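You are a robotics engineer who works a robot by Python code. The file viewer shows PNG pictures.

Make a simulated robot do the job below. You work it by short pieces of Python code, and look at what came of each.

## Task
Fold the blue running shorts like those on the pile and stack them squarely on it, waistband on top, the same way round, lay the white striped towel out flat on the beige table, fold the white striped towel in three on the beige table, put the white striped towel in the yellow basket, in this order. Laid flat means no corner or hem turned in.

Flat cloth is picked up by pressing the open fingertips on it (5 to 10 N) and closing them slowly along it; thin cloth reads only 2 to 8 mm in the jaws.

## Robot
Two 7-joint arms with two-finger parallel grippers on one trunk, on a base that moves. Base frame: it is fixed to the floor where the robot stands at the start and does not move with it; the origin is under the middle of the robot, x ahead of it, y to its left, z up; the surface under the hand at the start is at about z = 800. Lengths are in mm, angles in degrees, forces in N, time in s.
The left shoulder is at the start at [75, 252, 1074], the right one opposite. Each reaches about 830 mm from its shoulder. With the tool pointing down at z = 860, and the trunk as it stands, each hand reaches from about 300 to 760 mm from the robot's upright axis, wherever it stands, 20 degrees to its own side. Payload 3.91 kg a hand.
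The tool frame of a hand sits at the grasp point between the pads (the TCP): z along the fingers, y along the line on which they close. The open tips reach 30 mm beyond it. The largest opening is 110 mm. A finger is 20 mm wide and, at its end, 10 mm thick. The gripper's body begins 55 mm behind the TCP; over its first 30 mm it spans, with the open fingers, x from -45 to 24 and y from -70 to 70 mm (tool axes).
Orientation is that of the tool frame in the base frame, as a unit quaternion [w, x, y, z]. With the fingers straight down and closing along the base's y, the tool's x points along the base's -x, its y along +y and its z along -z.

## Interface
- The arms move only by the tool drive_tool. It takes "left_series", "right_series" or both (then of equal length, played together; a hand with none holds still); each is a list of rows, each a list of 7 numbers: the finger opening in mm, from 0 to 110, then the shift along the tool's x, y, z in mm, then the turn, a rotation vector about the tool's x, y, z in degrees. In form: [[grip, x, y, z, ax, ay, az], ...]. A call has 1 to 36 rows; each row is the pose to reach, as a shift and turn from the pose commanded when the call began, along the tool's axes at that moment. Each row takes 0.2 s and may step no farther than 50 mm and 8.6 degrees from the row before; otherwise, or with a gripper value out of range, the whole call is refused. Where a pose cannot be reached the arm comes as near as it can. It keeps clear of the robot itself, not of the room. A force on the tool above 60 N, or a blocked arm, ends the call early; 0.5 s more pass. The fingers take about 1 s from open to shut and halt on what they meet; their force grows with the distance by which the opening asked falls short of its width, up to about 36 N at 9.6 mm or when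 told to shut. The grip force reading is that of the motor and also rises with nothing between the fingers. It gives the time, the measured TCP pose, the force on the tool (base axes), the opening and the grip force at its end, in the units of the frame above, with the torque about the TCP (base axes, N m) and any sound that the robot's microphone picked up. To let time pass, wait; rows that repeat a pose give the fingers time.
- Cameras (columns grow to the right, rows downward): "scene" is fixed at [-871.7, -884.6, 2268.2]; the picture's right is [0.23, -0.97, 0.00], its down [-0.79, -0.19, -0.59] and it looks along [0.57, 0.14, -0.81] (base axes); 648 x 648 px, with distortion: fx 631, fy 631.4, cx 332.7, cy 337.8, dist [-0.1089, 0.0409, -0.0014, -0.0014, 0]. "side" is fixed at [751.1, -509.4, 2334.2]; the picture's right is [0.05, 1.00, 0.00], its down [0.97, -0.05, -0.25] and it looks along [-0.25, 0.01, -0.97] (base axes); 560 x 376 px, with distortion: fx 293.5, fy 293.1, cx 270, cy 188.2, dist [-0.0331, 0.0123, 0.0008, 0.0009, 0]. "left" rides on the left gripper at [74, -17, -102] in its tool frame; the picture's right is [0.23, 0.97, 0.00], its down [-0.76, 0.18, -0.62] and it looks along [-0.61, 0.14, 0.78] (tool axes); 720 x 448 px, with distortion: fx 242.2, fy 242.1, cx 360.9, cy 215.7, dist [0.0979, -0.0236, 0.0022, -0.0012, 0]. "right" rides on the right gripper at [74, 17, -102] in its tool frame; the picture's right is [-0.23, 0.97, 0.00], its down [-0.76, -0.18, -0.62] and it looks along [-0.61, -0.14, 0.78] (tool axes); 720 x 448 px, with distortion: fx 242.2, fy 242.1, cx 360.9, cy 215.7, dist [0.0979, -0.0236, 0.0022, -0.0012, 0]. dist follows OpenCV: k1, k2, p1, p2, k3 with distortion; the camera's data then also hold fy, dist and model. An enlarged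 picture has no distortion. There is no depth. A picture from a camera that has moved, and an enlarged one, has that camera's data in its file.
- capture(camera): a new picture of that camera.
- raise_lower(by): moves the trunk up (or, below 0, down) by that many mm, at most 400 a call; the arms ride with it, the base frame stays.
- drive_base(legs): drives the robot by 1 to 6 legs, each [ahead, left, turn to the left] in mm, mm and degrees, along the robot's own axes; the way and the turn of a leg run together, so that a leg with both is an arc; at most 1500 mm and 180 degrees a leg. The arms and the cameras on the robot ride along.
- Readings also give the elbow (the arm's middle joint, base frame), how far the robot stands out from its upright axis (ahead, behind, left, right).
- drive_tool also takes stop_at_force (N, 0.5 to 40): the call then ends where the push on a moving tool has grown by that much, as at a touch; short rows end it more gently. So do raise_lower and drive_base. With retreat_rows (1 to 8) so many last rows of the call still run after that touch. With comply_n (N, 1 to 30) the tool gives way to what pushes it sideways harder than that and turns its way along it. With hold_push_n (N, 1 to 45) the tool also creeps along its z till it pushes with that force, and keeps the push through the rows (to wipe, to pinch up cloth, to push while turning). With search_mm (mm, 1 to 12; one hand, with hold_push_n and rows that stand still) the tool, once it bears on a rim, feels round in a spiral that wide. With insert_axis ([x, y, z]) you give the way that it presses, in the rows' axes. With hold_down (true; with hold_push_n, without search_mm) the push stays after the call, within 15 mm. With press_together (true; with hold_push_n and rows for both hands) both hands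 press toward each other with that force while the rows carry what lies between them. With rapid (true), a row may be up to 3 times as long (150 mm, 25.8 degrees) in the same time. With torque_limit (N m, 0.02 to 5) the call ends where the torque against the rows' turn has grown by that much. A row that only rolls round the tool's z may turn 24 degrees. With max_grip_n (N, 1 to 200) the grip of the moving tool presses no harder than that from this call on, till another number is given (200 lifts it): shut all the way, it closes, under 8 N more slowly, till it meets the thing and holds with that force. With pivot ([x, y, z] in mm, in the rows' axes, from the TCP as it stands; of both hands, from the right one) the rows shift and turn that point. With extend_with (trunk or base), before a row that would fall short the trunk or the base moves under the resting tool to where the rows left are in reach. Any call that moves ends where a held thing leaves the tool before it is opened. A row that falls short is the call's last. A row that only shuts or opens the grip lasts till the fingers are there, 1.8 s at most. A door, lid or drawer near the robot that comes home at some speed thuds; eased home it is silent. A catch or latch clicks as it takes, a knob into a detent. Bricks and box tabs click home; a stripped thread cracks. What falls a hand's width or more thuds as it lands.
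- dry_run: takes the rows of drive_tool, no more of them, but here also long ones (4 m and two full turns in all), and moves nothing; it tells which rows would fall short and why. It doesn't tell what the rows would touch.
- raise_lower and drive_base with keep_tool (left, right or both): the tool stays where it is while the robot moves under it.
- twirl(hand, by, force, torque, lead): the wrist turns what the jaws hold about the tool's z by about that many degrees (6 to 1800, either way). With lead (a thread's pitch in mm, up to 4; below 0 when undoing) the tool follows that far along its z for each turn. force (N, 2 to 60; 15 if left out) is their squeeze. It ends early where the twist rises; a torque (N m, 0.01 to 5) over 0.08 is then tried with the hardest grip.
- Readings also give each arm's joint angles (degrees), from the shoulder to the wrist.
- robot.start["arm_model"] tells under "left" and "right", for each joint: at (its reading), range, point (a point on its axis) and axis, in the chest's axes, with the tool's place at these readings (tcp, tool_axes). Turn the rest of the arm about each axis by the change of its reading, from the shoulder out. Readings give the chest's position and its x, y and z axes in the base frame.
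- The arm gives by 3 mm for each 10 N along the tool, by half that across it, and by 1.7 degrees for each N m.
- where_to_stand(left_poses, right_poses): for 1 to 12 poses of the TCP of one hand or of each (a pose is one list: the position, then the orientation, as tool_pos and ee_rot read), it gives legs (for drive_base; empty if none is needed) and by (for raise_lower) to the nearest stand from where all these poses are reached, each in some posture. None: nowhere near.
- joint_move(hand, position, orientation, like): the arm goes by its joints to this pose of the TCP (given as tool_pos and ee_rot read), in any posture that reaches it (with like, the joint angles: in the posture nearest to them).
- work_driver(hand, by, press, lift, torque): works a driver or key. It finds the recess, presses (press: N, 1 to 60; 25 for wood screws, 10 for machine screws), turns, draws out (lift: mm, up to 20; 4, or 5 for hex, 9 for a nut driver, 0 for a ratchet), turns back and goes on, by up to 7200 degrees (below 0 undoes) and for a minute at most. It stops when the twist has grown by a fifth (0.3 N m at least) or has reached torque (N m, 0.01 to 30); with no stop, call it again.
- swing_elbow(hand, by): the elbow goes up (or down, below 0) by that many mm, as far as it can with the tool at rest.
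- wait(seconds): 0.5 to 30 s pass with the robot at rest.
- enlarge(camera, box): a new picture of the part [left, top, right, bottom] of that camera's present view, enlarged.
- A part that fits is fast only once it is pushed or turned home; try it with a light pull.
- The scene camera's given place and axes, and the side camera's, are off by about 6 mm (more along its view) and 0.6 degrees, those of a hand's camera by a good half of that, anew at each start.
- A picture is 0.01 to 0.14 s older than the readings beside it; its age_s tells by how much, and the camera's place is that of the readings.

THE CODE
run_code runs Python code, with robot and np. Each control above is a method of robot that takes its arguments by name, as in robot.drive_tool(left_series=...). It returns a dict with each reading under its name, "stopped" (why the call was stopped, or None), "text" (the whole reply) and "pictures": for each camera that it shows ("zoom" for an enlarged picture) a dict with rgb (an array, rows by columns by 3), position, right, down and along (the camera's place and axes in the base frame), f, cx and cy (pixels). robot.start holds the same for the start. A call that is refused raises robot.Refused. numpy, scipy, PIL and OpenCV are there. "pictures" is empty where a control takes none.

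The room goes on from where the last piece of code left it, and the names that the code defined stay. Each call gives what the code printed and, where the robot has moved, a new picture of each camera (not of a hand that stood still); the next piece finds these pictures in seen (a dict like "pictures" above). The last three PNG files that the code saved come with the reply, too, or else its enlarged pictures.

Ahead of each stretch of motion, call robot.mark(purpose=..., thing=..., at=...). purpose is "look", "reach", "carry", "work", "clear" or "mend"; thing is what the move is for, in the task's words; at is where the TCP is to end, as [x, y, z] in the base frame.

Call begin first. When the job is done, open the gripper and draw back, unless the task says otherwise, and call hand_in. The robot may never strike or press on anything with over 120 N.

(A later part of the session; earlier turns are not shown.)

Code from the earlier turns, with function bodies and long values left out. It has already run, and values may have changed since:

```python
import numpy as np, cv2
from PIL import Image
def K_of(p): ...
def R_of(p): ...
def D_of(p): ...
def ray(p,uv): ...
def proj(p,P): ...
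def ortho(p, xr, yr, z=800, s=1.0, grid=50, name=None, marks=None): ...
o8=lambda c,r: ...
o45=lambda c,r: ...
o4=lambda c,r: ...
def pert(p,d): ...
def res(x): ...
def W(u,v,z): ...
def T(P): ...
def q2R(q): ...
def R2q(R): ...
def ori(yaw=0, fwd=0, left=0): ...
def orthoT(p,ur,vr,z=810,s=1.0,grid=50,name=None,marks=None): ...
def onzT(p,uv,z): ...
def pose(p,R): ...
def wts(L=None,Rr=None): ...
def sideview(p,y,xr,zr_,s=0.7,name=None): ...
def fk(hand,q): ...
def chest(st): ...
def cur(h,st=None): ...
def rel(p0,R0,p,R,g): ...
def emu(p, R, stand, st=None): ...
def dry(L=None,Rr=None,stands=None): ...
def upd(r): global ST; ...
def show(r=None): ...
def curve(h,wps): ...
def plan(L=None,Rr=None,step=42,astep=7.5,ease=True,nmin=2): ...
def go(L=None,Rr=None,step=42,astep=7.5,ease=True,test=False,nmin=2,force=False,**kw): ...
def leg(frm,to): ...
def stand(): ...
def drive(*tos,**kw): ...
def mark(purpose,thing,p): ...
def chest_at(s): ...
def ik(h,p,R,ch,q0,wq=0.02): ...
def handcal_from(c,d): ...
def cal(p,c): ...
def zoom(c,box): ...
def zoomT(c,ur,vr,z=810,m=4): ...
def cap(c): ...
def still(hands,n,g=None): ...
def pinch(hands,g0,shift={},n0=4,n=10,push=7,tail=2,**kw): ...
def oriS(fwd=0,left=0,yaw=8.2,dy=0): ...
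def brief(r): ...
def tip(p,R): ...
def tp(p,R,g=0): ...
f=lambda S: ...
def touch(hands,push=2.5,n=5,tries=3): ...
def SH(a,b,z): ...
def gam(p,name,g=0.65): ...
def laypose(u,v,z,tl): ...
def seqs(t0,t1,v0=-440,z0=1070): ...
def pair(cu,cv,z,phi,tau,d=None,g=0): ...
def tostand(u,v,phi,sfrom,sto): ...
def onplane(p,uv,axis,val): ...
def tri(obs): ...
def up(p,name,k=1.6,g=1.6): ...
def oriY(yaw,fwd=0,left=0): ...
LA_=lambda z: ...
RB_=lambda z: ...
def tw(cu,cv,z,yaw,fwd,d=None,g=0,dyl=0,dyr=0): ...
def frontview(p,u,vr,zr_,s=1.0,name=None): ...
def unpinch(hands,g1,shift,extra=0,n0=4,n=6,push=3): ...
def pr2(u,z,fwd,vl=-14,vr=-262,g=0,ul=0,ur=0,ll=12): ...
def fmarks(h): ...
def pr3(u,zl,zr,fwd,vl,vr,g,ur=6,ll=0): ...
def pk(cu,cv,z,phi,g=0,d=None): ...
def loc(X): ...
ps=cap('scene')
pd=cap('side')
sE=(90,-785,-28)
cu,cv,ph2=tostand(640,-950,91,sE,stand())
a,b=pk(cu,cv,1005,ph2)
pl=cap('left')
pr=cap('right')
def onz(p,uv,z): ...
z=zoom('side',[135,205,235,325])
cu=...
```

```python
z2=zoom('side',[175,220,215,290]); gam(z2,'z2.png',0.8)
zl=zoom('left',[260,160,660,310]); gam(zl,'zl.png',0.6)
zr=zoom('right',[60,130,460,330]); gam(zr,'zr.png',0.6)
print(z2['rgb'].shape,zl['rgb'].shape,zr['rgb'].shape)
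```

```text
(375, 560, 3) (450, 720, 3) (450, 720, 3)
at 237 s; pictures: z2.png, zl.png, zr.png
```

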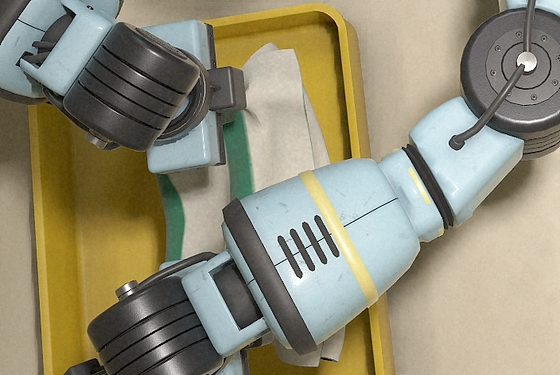

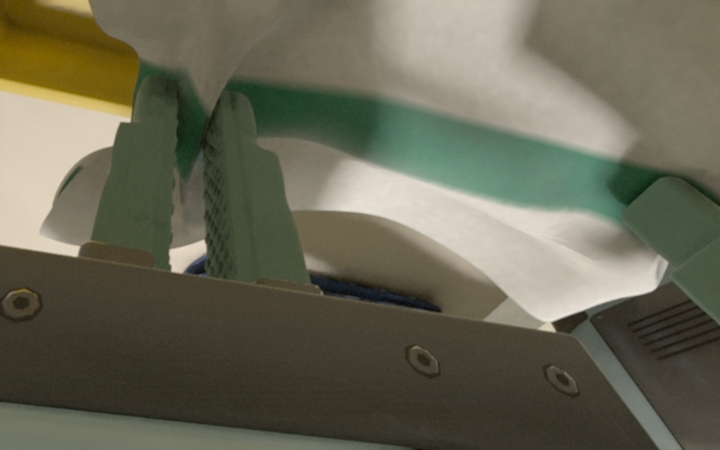

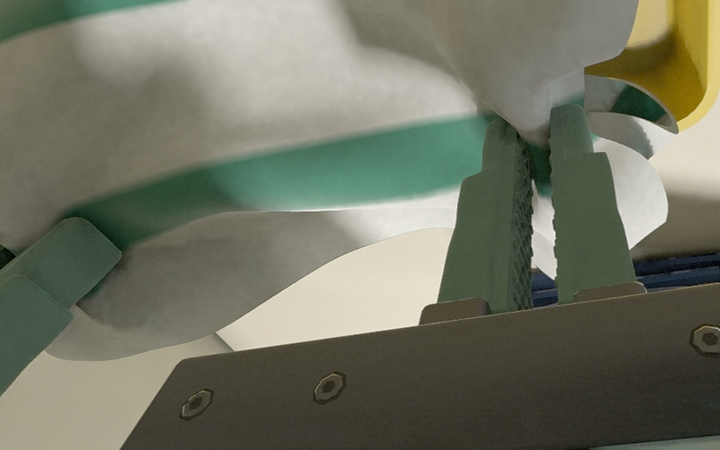

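```python
for nm,uv in [('near corner a',(268,44)),('near corner b',(294,50)),('edge mid',(330,160)),('far corner',(340,361)),('far b',(300,367)),('hem mid',(314,150)),('green edge',(167,250))]:
    print(nm,[onz(z2,uv,zz).tolist() for zz in (930,970,1010)])
print('rim side cam',[onz(z2,uv,881).tolist() for uv in [(345,25),(362,120),(385,340)]])
print(tri([(z2,(340,361)),(zl,(42,232))]))
print(tri([(z2,(268,44)),(zr,(677,130))]))
print(tri([(z2,(294,50)),(zr,(667,205))]))
```

```text
near corner a [[496.0, -923.0, 930.0], [501.0, -913.0, 970.0], [507.0, -903.0, 1010.0]]
near corner b [[504.0, -900.0, 930.0], [510.0, -891.0, 970.0], [516.0, -882.0, 1010.0]]
edge mid [[605.0, -877.0, 930.0], [608.0, -868.0, 970.0], [611.0, -859.0, 1010.0]]
far corner [[775.0, -883.0, 930.0], [773.0, -874.0, 970.0], [771.0, -865.0, 1010.0]]
far b [[775.0, -917.0, 930.0], [773.0, -908.0, 970.0], [771.0, -898.0, 1010.0]]
hem mid [[595.0, -890.0, 930.0], [598.0, -881.0, 970.0], [601.0, -872.0, 1010.0]]
green edge [[662.0, -1024.0, 930.0], [663.0, -1011.0, 970.0], [664.0, -999.0, 1010.0]]
rim side cam [[481.0, -862.0, 881.0], [570.0, -855.0, 881.0], [766.0, -852.0, 881.0]]
(array([ 776. , -868.8,  997. ]), [4.6, 4.6])
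(array([ 504.4, -914.6,  961.4]), [4.2, 4.2])
(array([ 514.1, -888.7,  978.5]), [3.0, 3.0])
at 237 s; pictures: none, as the robot has not moved
```

```python
path=[pk(650,-972,945,91.2),pk(650,-982,885,91.2),pk(650,-1008,842,91.2),pk(650,-1012,818,91.2)]
mark('carry','white striped towel',W(650,-1012,848))
go(L=[s[0] for s in path],Rr=[s[1] for s in path],step=20)
z=zoom('side',[135,205,235,325]); gam(z,'z1.png',0.8)
```

```text
t 239.6 stopped None | base uv [  92.2 -785.5] hd -27.4 chest 1085.0 [0.7901, -0.3215, -0.522]
  left tcp [  738.3 -1011.    848.9] z-ax [0.0, 0.0, -1.0] y-ax [-1.0, -0.02, -0.0] open 10.6 gf 27.9 F [ 0.3 -0.   1.8] elb [ 573. -752. 1057.] q [119.0, 4.0, -92.0, 40.0, -91.0, 87.0, -26.0]
  right tcp [  561.7 -1014.9   850.7] z-ax [0.01, 0.01, -1.0] y-ax [-1.0, -0.02, -0.01] open 7.9 gf 27.9 F [-0.6 -2.4  6.2] elb [  329. -1219.  1054.] q [118.0, 10.0, -91.0, 84.0, 87.0, -88.0, -44.0]
  txt: ["left joints allow a turn about the tool's z of: [140.0, -190.0]", "right joints allow a turn about the tool's z of: [220.0, -120.0]", 'stops so far: 2']
at 240 s; pictures: scene, right, left, side, z1.png
```

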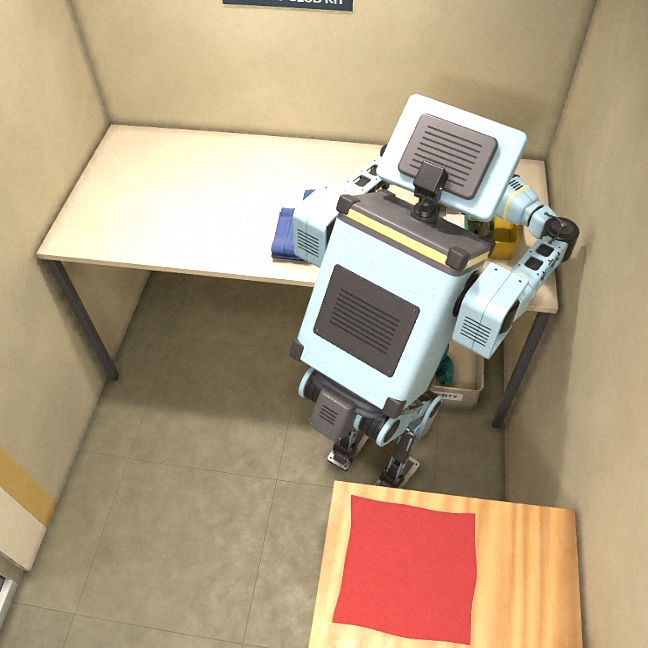

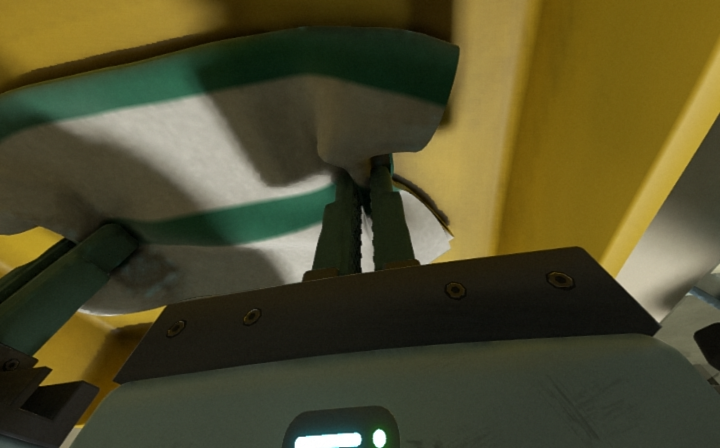

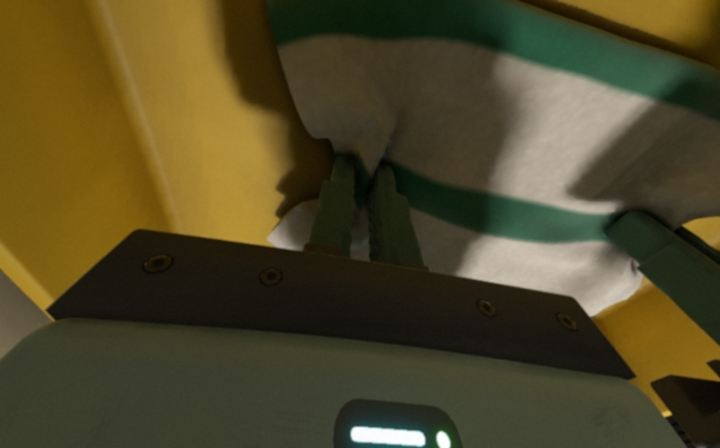

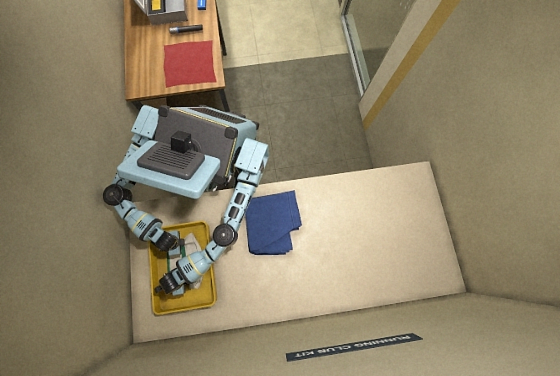

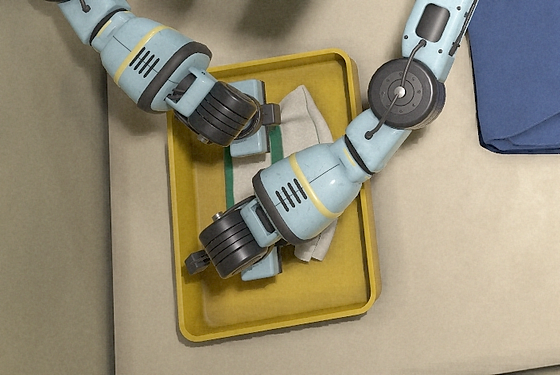

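```python
mark('clear','white striped towel',W(650,-1012,843))
r=unpinch(['left','right'],48,{'left':-1,'right':1},extra=1,n0=2,n=6,push=3)
z=zoom('side',[135,205,235,325]); gam(z,'z1.png',0.8)
```

```text
t 241.5 stopped None | base uv [  92.2 -785.5] hd -27.4 chest 1084.9 [0.79, -0.3213, -0.5222]
  left tcp [  760.8 -1011.1   846.3] z-ax [-0.0, 0.0, -1.0] y-ax [-1.0, -0.02, 0.0] open 47.9 gf 0.3 F [-1.5  0.6  1.3] elb [ 549. -788. 1055.] q [118.0, -3.0, -91.0, 22.0, -90.0, 87.0, -37.0]
  right tcp [  539.  -1014.7   849.5] z-ax [0.0, -0.0, -1.0] y-ax [-1.0, -0.02, -0.0] open 48.5 gf 0.7 F [ 1.6 -0.5  1.7] elb [  321. -1231.  1052.] q [118.0, 12.0, -91.0, 90.0, 86.0, -88.0, -41.0]
  txt: ["left joints allow a turn about the tool's z of: [130.0, -200.0]", "right joints allow a turn about the tool's z of: [210.0, -130.0]", 'stops so far: 2']
at 242 s; pictures: scene, right, left, side, z1.png
```

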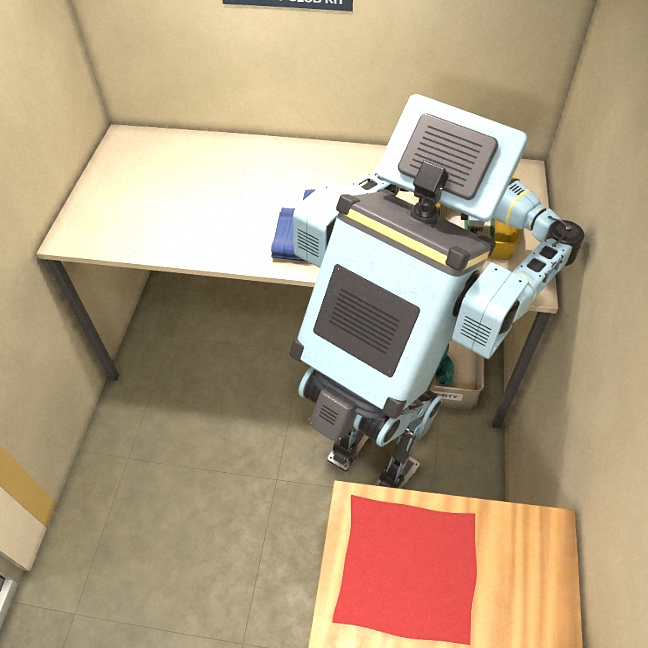

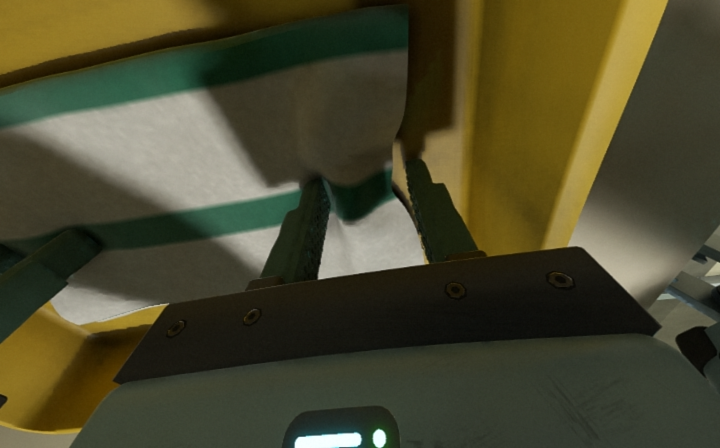

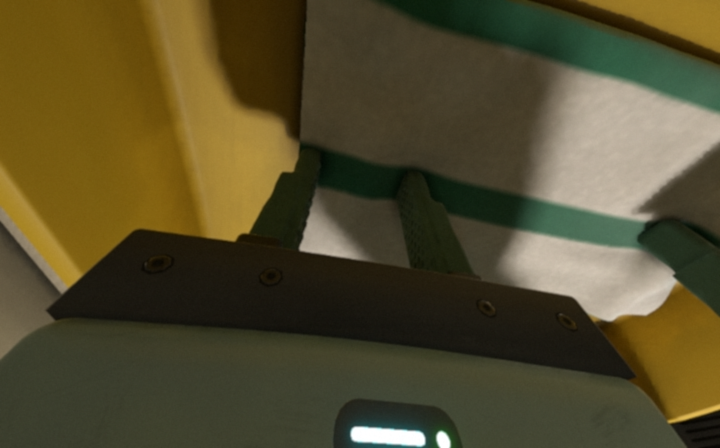

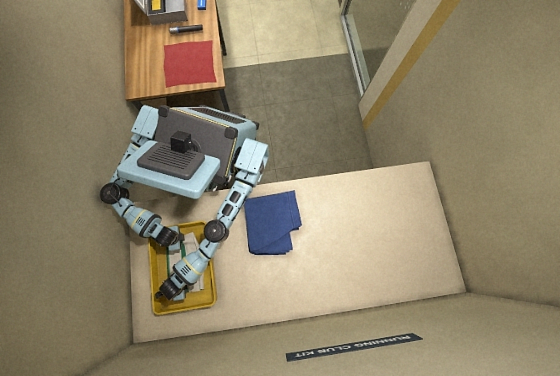

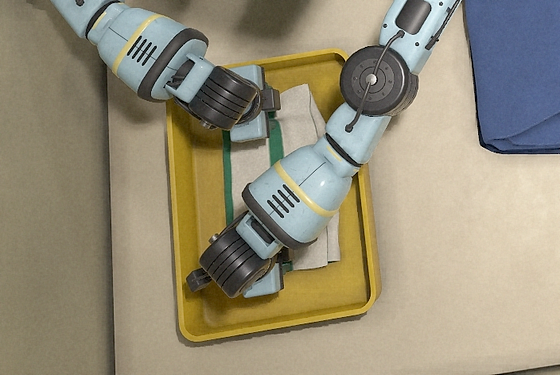

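```python
show()
zr=zoom('right',[230,0,500,290]); gam(zr,'zr.png',0.55)
z2=zoom('side',[165,220,215,300]); gam(z2,'z2.png',0.8)
```

```text
t 241.5 stopped None | base uv [  92.2 -785.5] hd -27.4 chest 1084.9 [0.79, -0.3213, -0.5222]
  left tcp [  760.8 -1011.1   846.3] z-ax [-0.0, 0.0, -1.0] y-ax [-1.0, -0.02, 0.0] open 47.9 gf 0.3 F [-1.5  0.6  1.3] elb [ 549. -788. 1055.] q [118.0, -3.0, -91.0, 22.0, -90.0, 87.0, -37.0]
  right tcp [  539.  -1014.7   849.5] z-ax [0.0, -0.0, -1.0] y-ax [-1.0, -0.02, -0.0] open 48.5 gf 0.7 F [ 1.6 -0.5  1.7] elb [  321. -1231.  1052.] q [118.0, 12.0, -91.0, 90.0, 86.0, -88.0, -41.0]
  txt: ["left joints allow a turn about the tool's z of: [130.0, -200.0]", "right joints allow a turn about the tool's z of: [210.0, -130.0]", 'stops so far: 2']
at 242 s; pictures: zr.png, z2.png
```

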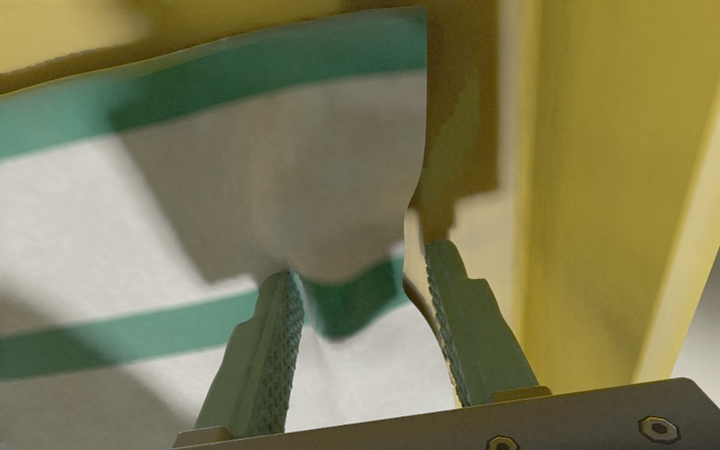

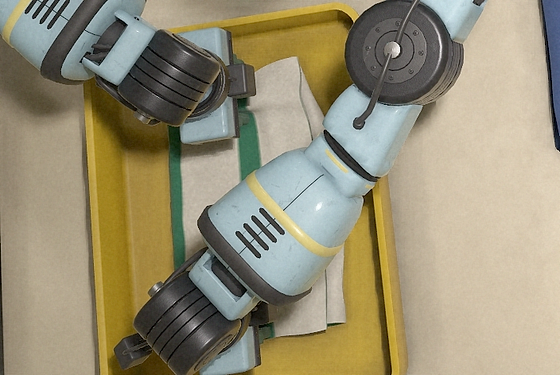

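```python
Rf=ori(91.2)
Lw=[tp(W(759,-1010,855),Rf,48),tp(W(738,-985,935),Rf,48),tp(W(680,-860,990),ori(80),48),tp(W(600,-690,1000),ori(62),48)]
Rw=[tp(W(540,-1013,858),Rf,48),tp(W(535,-995,938),Rf,48),tp(W(490,-940,990),ori(80),48),tp(W(440,-885,1000),ori(62),48)]
mark('clear','white striped towel',W(600,-690,1030))
go(L=Lw,Rr=Rw,step=36)
z=zoom('side',[135,205,235,325]); gam(z,'z1.png',0.8)
```

```text
t 245.0 stopped None | base uv [  92.2 -785.4] hd -27.4 chest 1084.6 [0.7897, -0.3214, -0.5226]
  left tcp [ 598.9 -689.  1028.5] z-ax [-0.0, -0.01, -1.0] y-ax [-0.88, 0.47, -0.0] open 47.9 gf 0.1 F [ 0.1 -0.2 -0.2] elb [ 548. -402. 1114.] q [134.0, 67.0, -77.0, 122.0, -72.0, 108.0, -32.0]
  right tcp [ 439.5 -885.9 1028.8] z-ax [0.0, 0.0, -1.0] y-ax [-0.89, 0.46, -0.0] open 48.2 gf 0.0 F [-0.3 -0.8 -1. ] elb [  339. -1174.  1166.] q [136.0, 2.0, -78.0, 103.0, 107.0, -98.0, 14.0]
  txt: ["left joints allow a turn about the tool's z of: [140.0, -200.0]", "right joints allow a turn about the tool's z of: [170.0, -190.0]", 'stops so far: 2']
at 245 s; pictures: scene, right, left, side, z1.png
```

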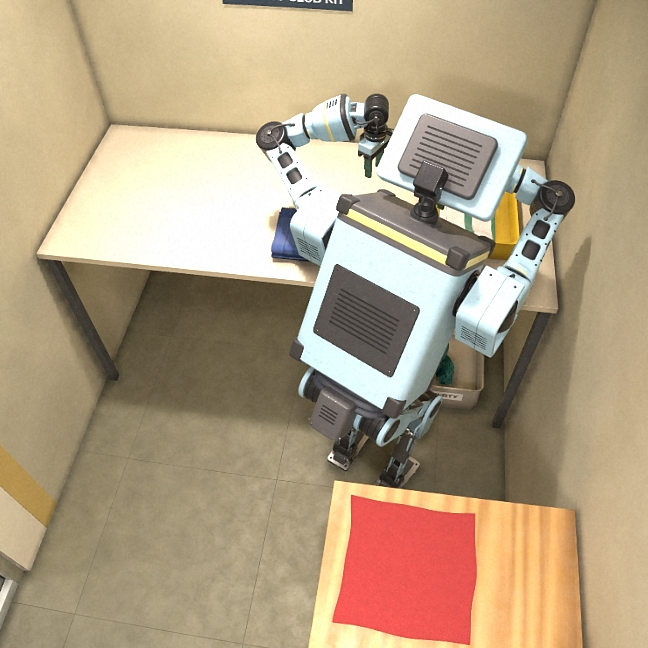

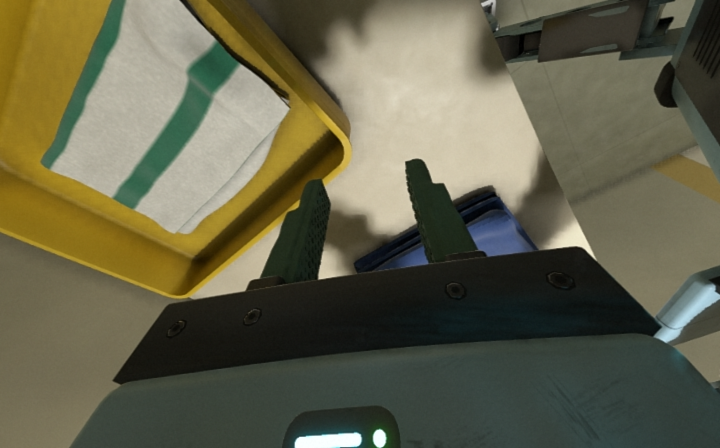

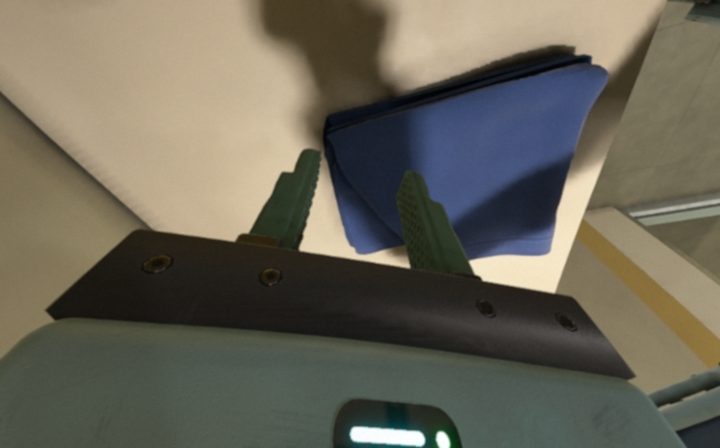

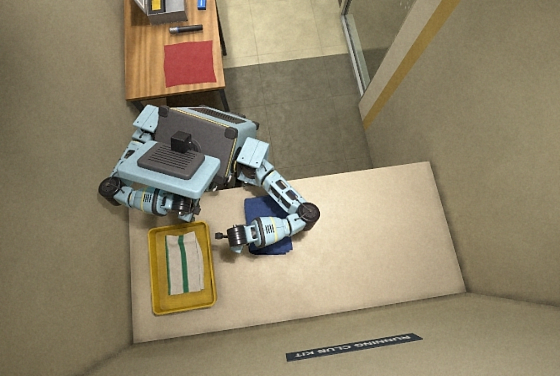

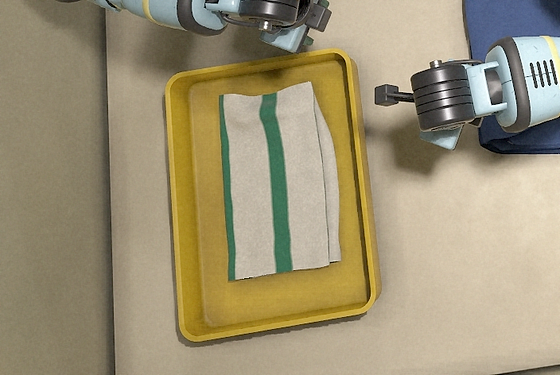

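```python
r=upd(robot.wait(seconds=2))
z=zoom('side',[150,222,220,304])
o=orthoT(z,(450,890),(-1170,-840),z=812,s=1.8,grid=50,name='o1.png')
zr=zoom('right',[120,0,340,200]); gam(zr,'zr.png',0.6)
zr2=zoom('right',[30,110,290,260]); gam(zr2,'zr2.png',0.6)
```

```text
at 247 s; pictures: scene, side, o1.png, zr.png, zr2.png
```

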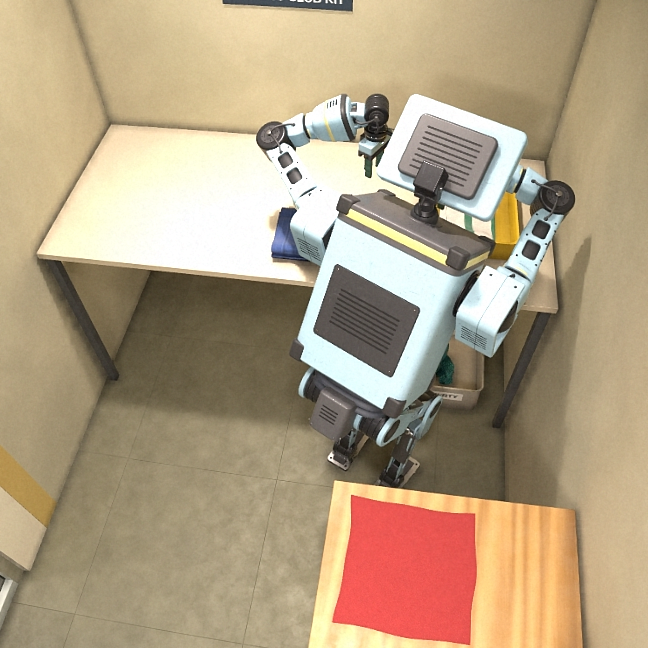

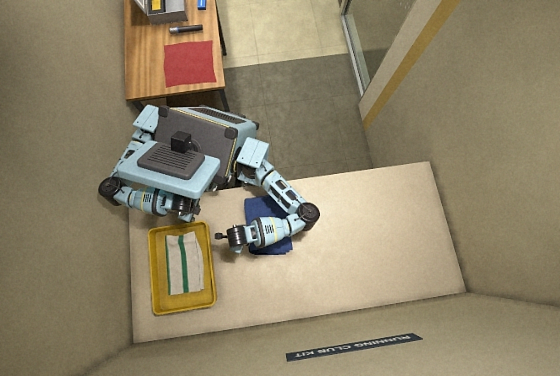

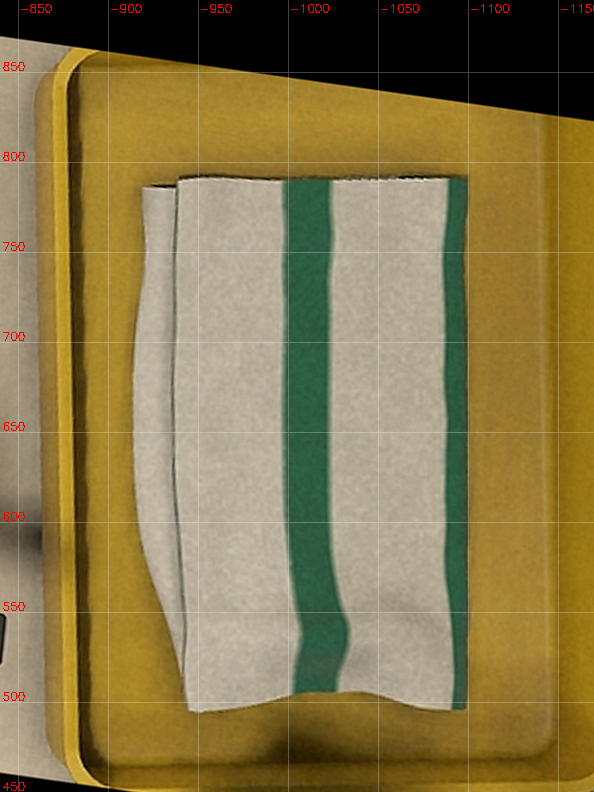

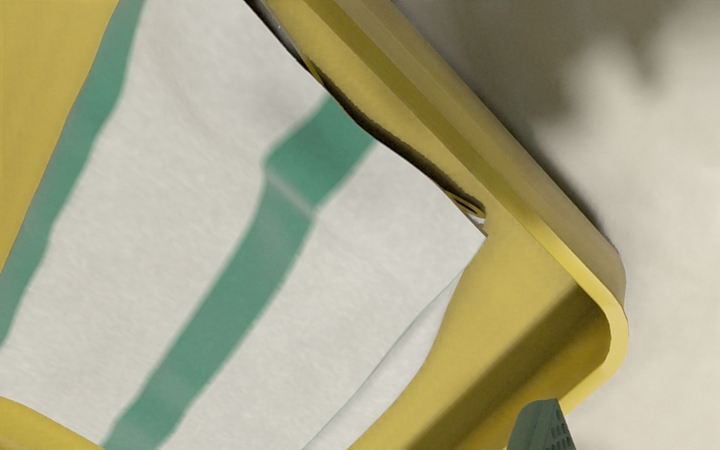

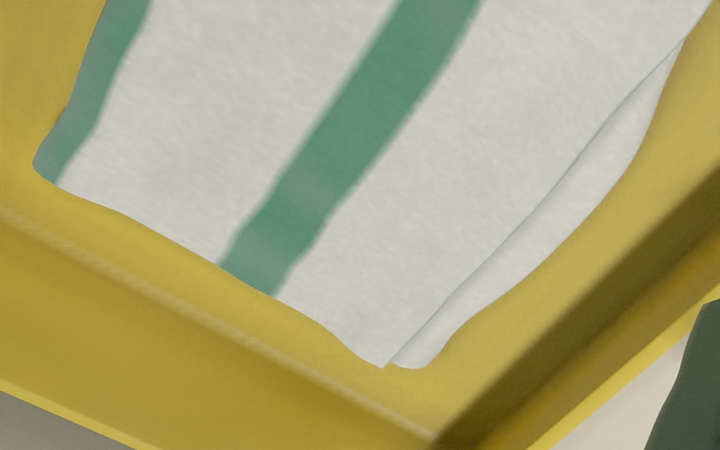

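```python
zr=zoom('right',[235,65,315,135]); gam(zr,'zr.png',0.5)
zr3=zoom('right',[160,0,270,90]); gam(zr3,'zr3.png',0.5)
now=cap('side')['rgb']; st=robot.start['pictures']['side']['rgb']
im=Image.fromarray(np.hstack([st[:350,110:330],now[:350,110:330]])).resize((1100,875),Image.LANCZOS); im.save('cmp.png')
```

```text
at 247 s; pictures: zr.png, zr3.png, cmp.png
```

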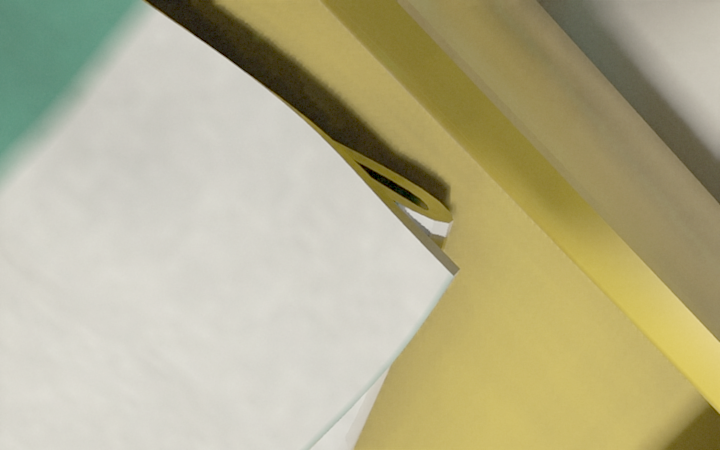

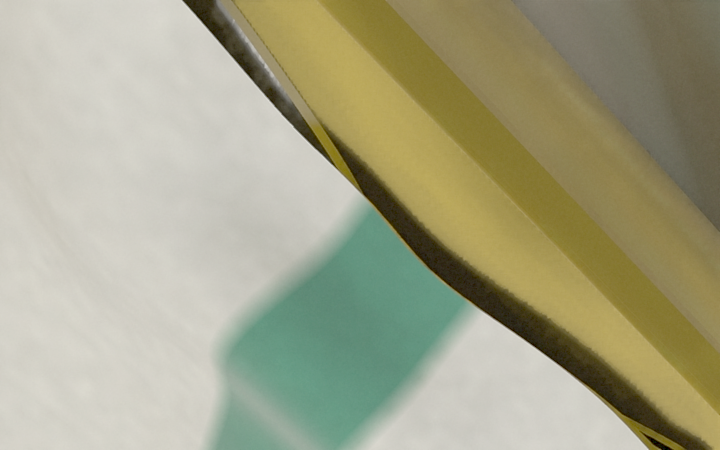

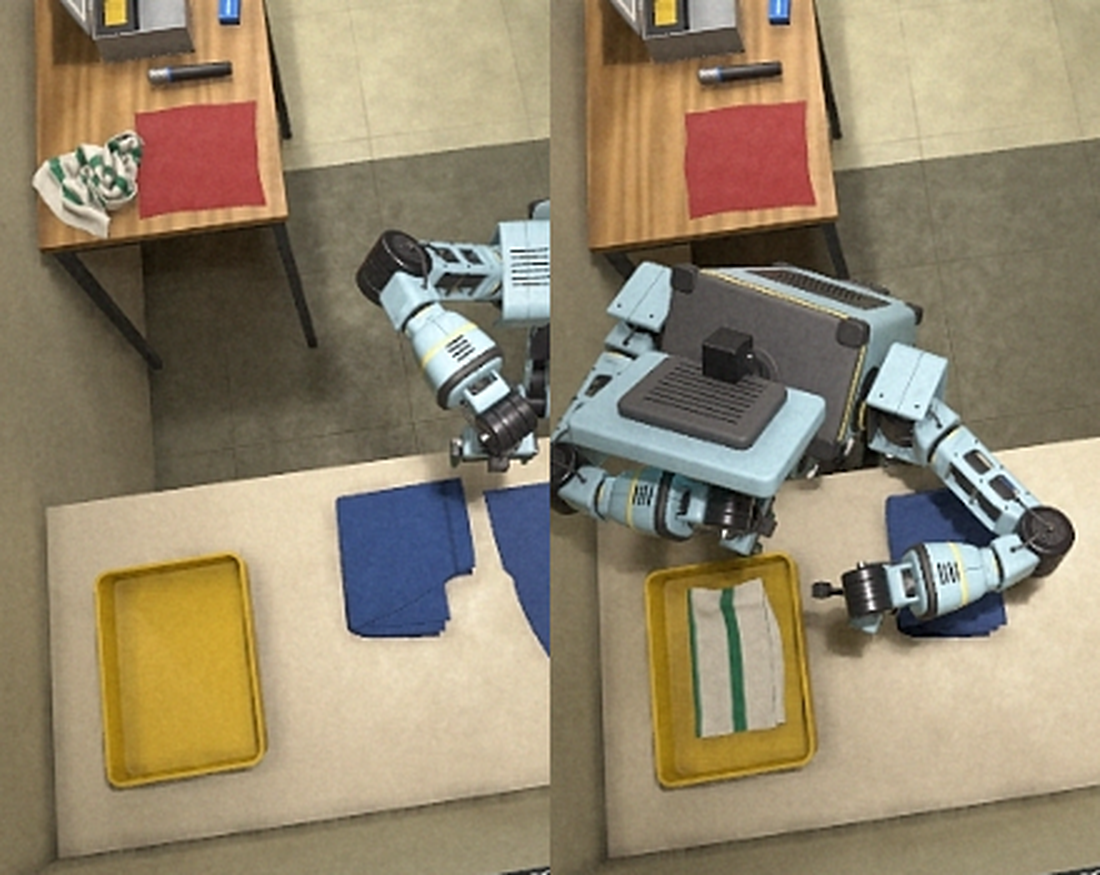

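Request:
hand_in()

```text
Handed in.
```

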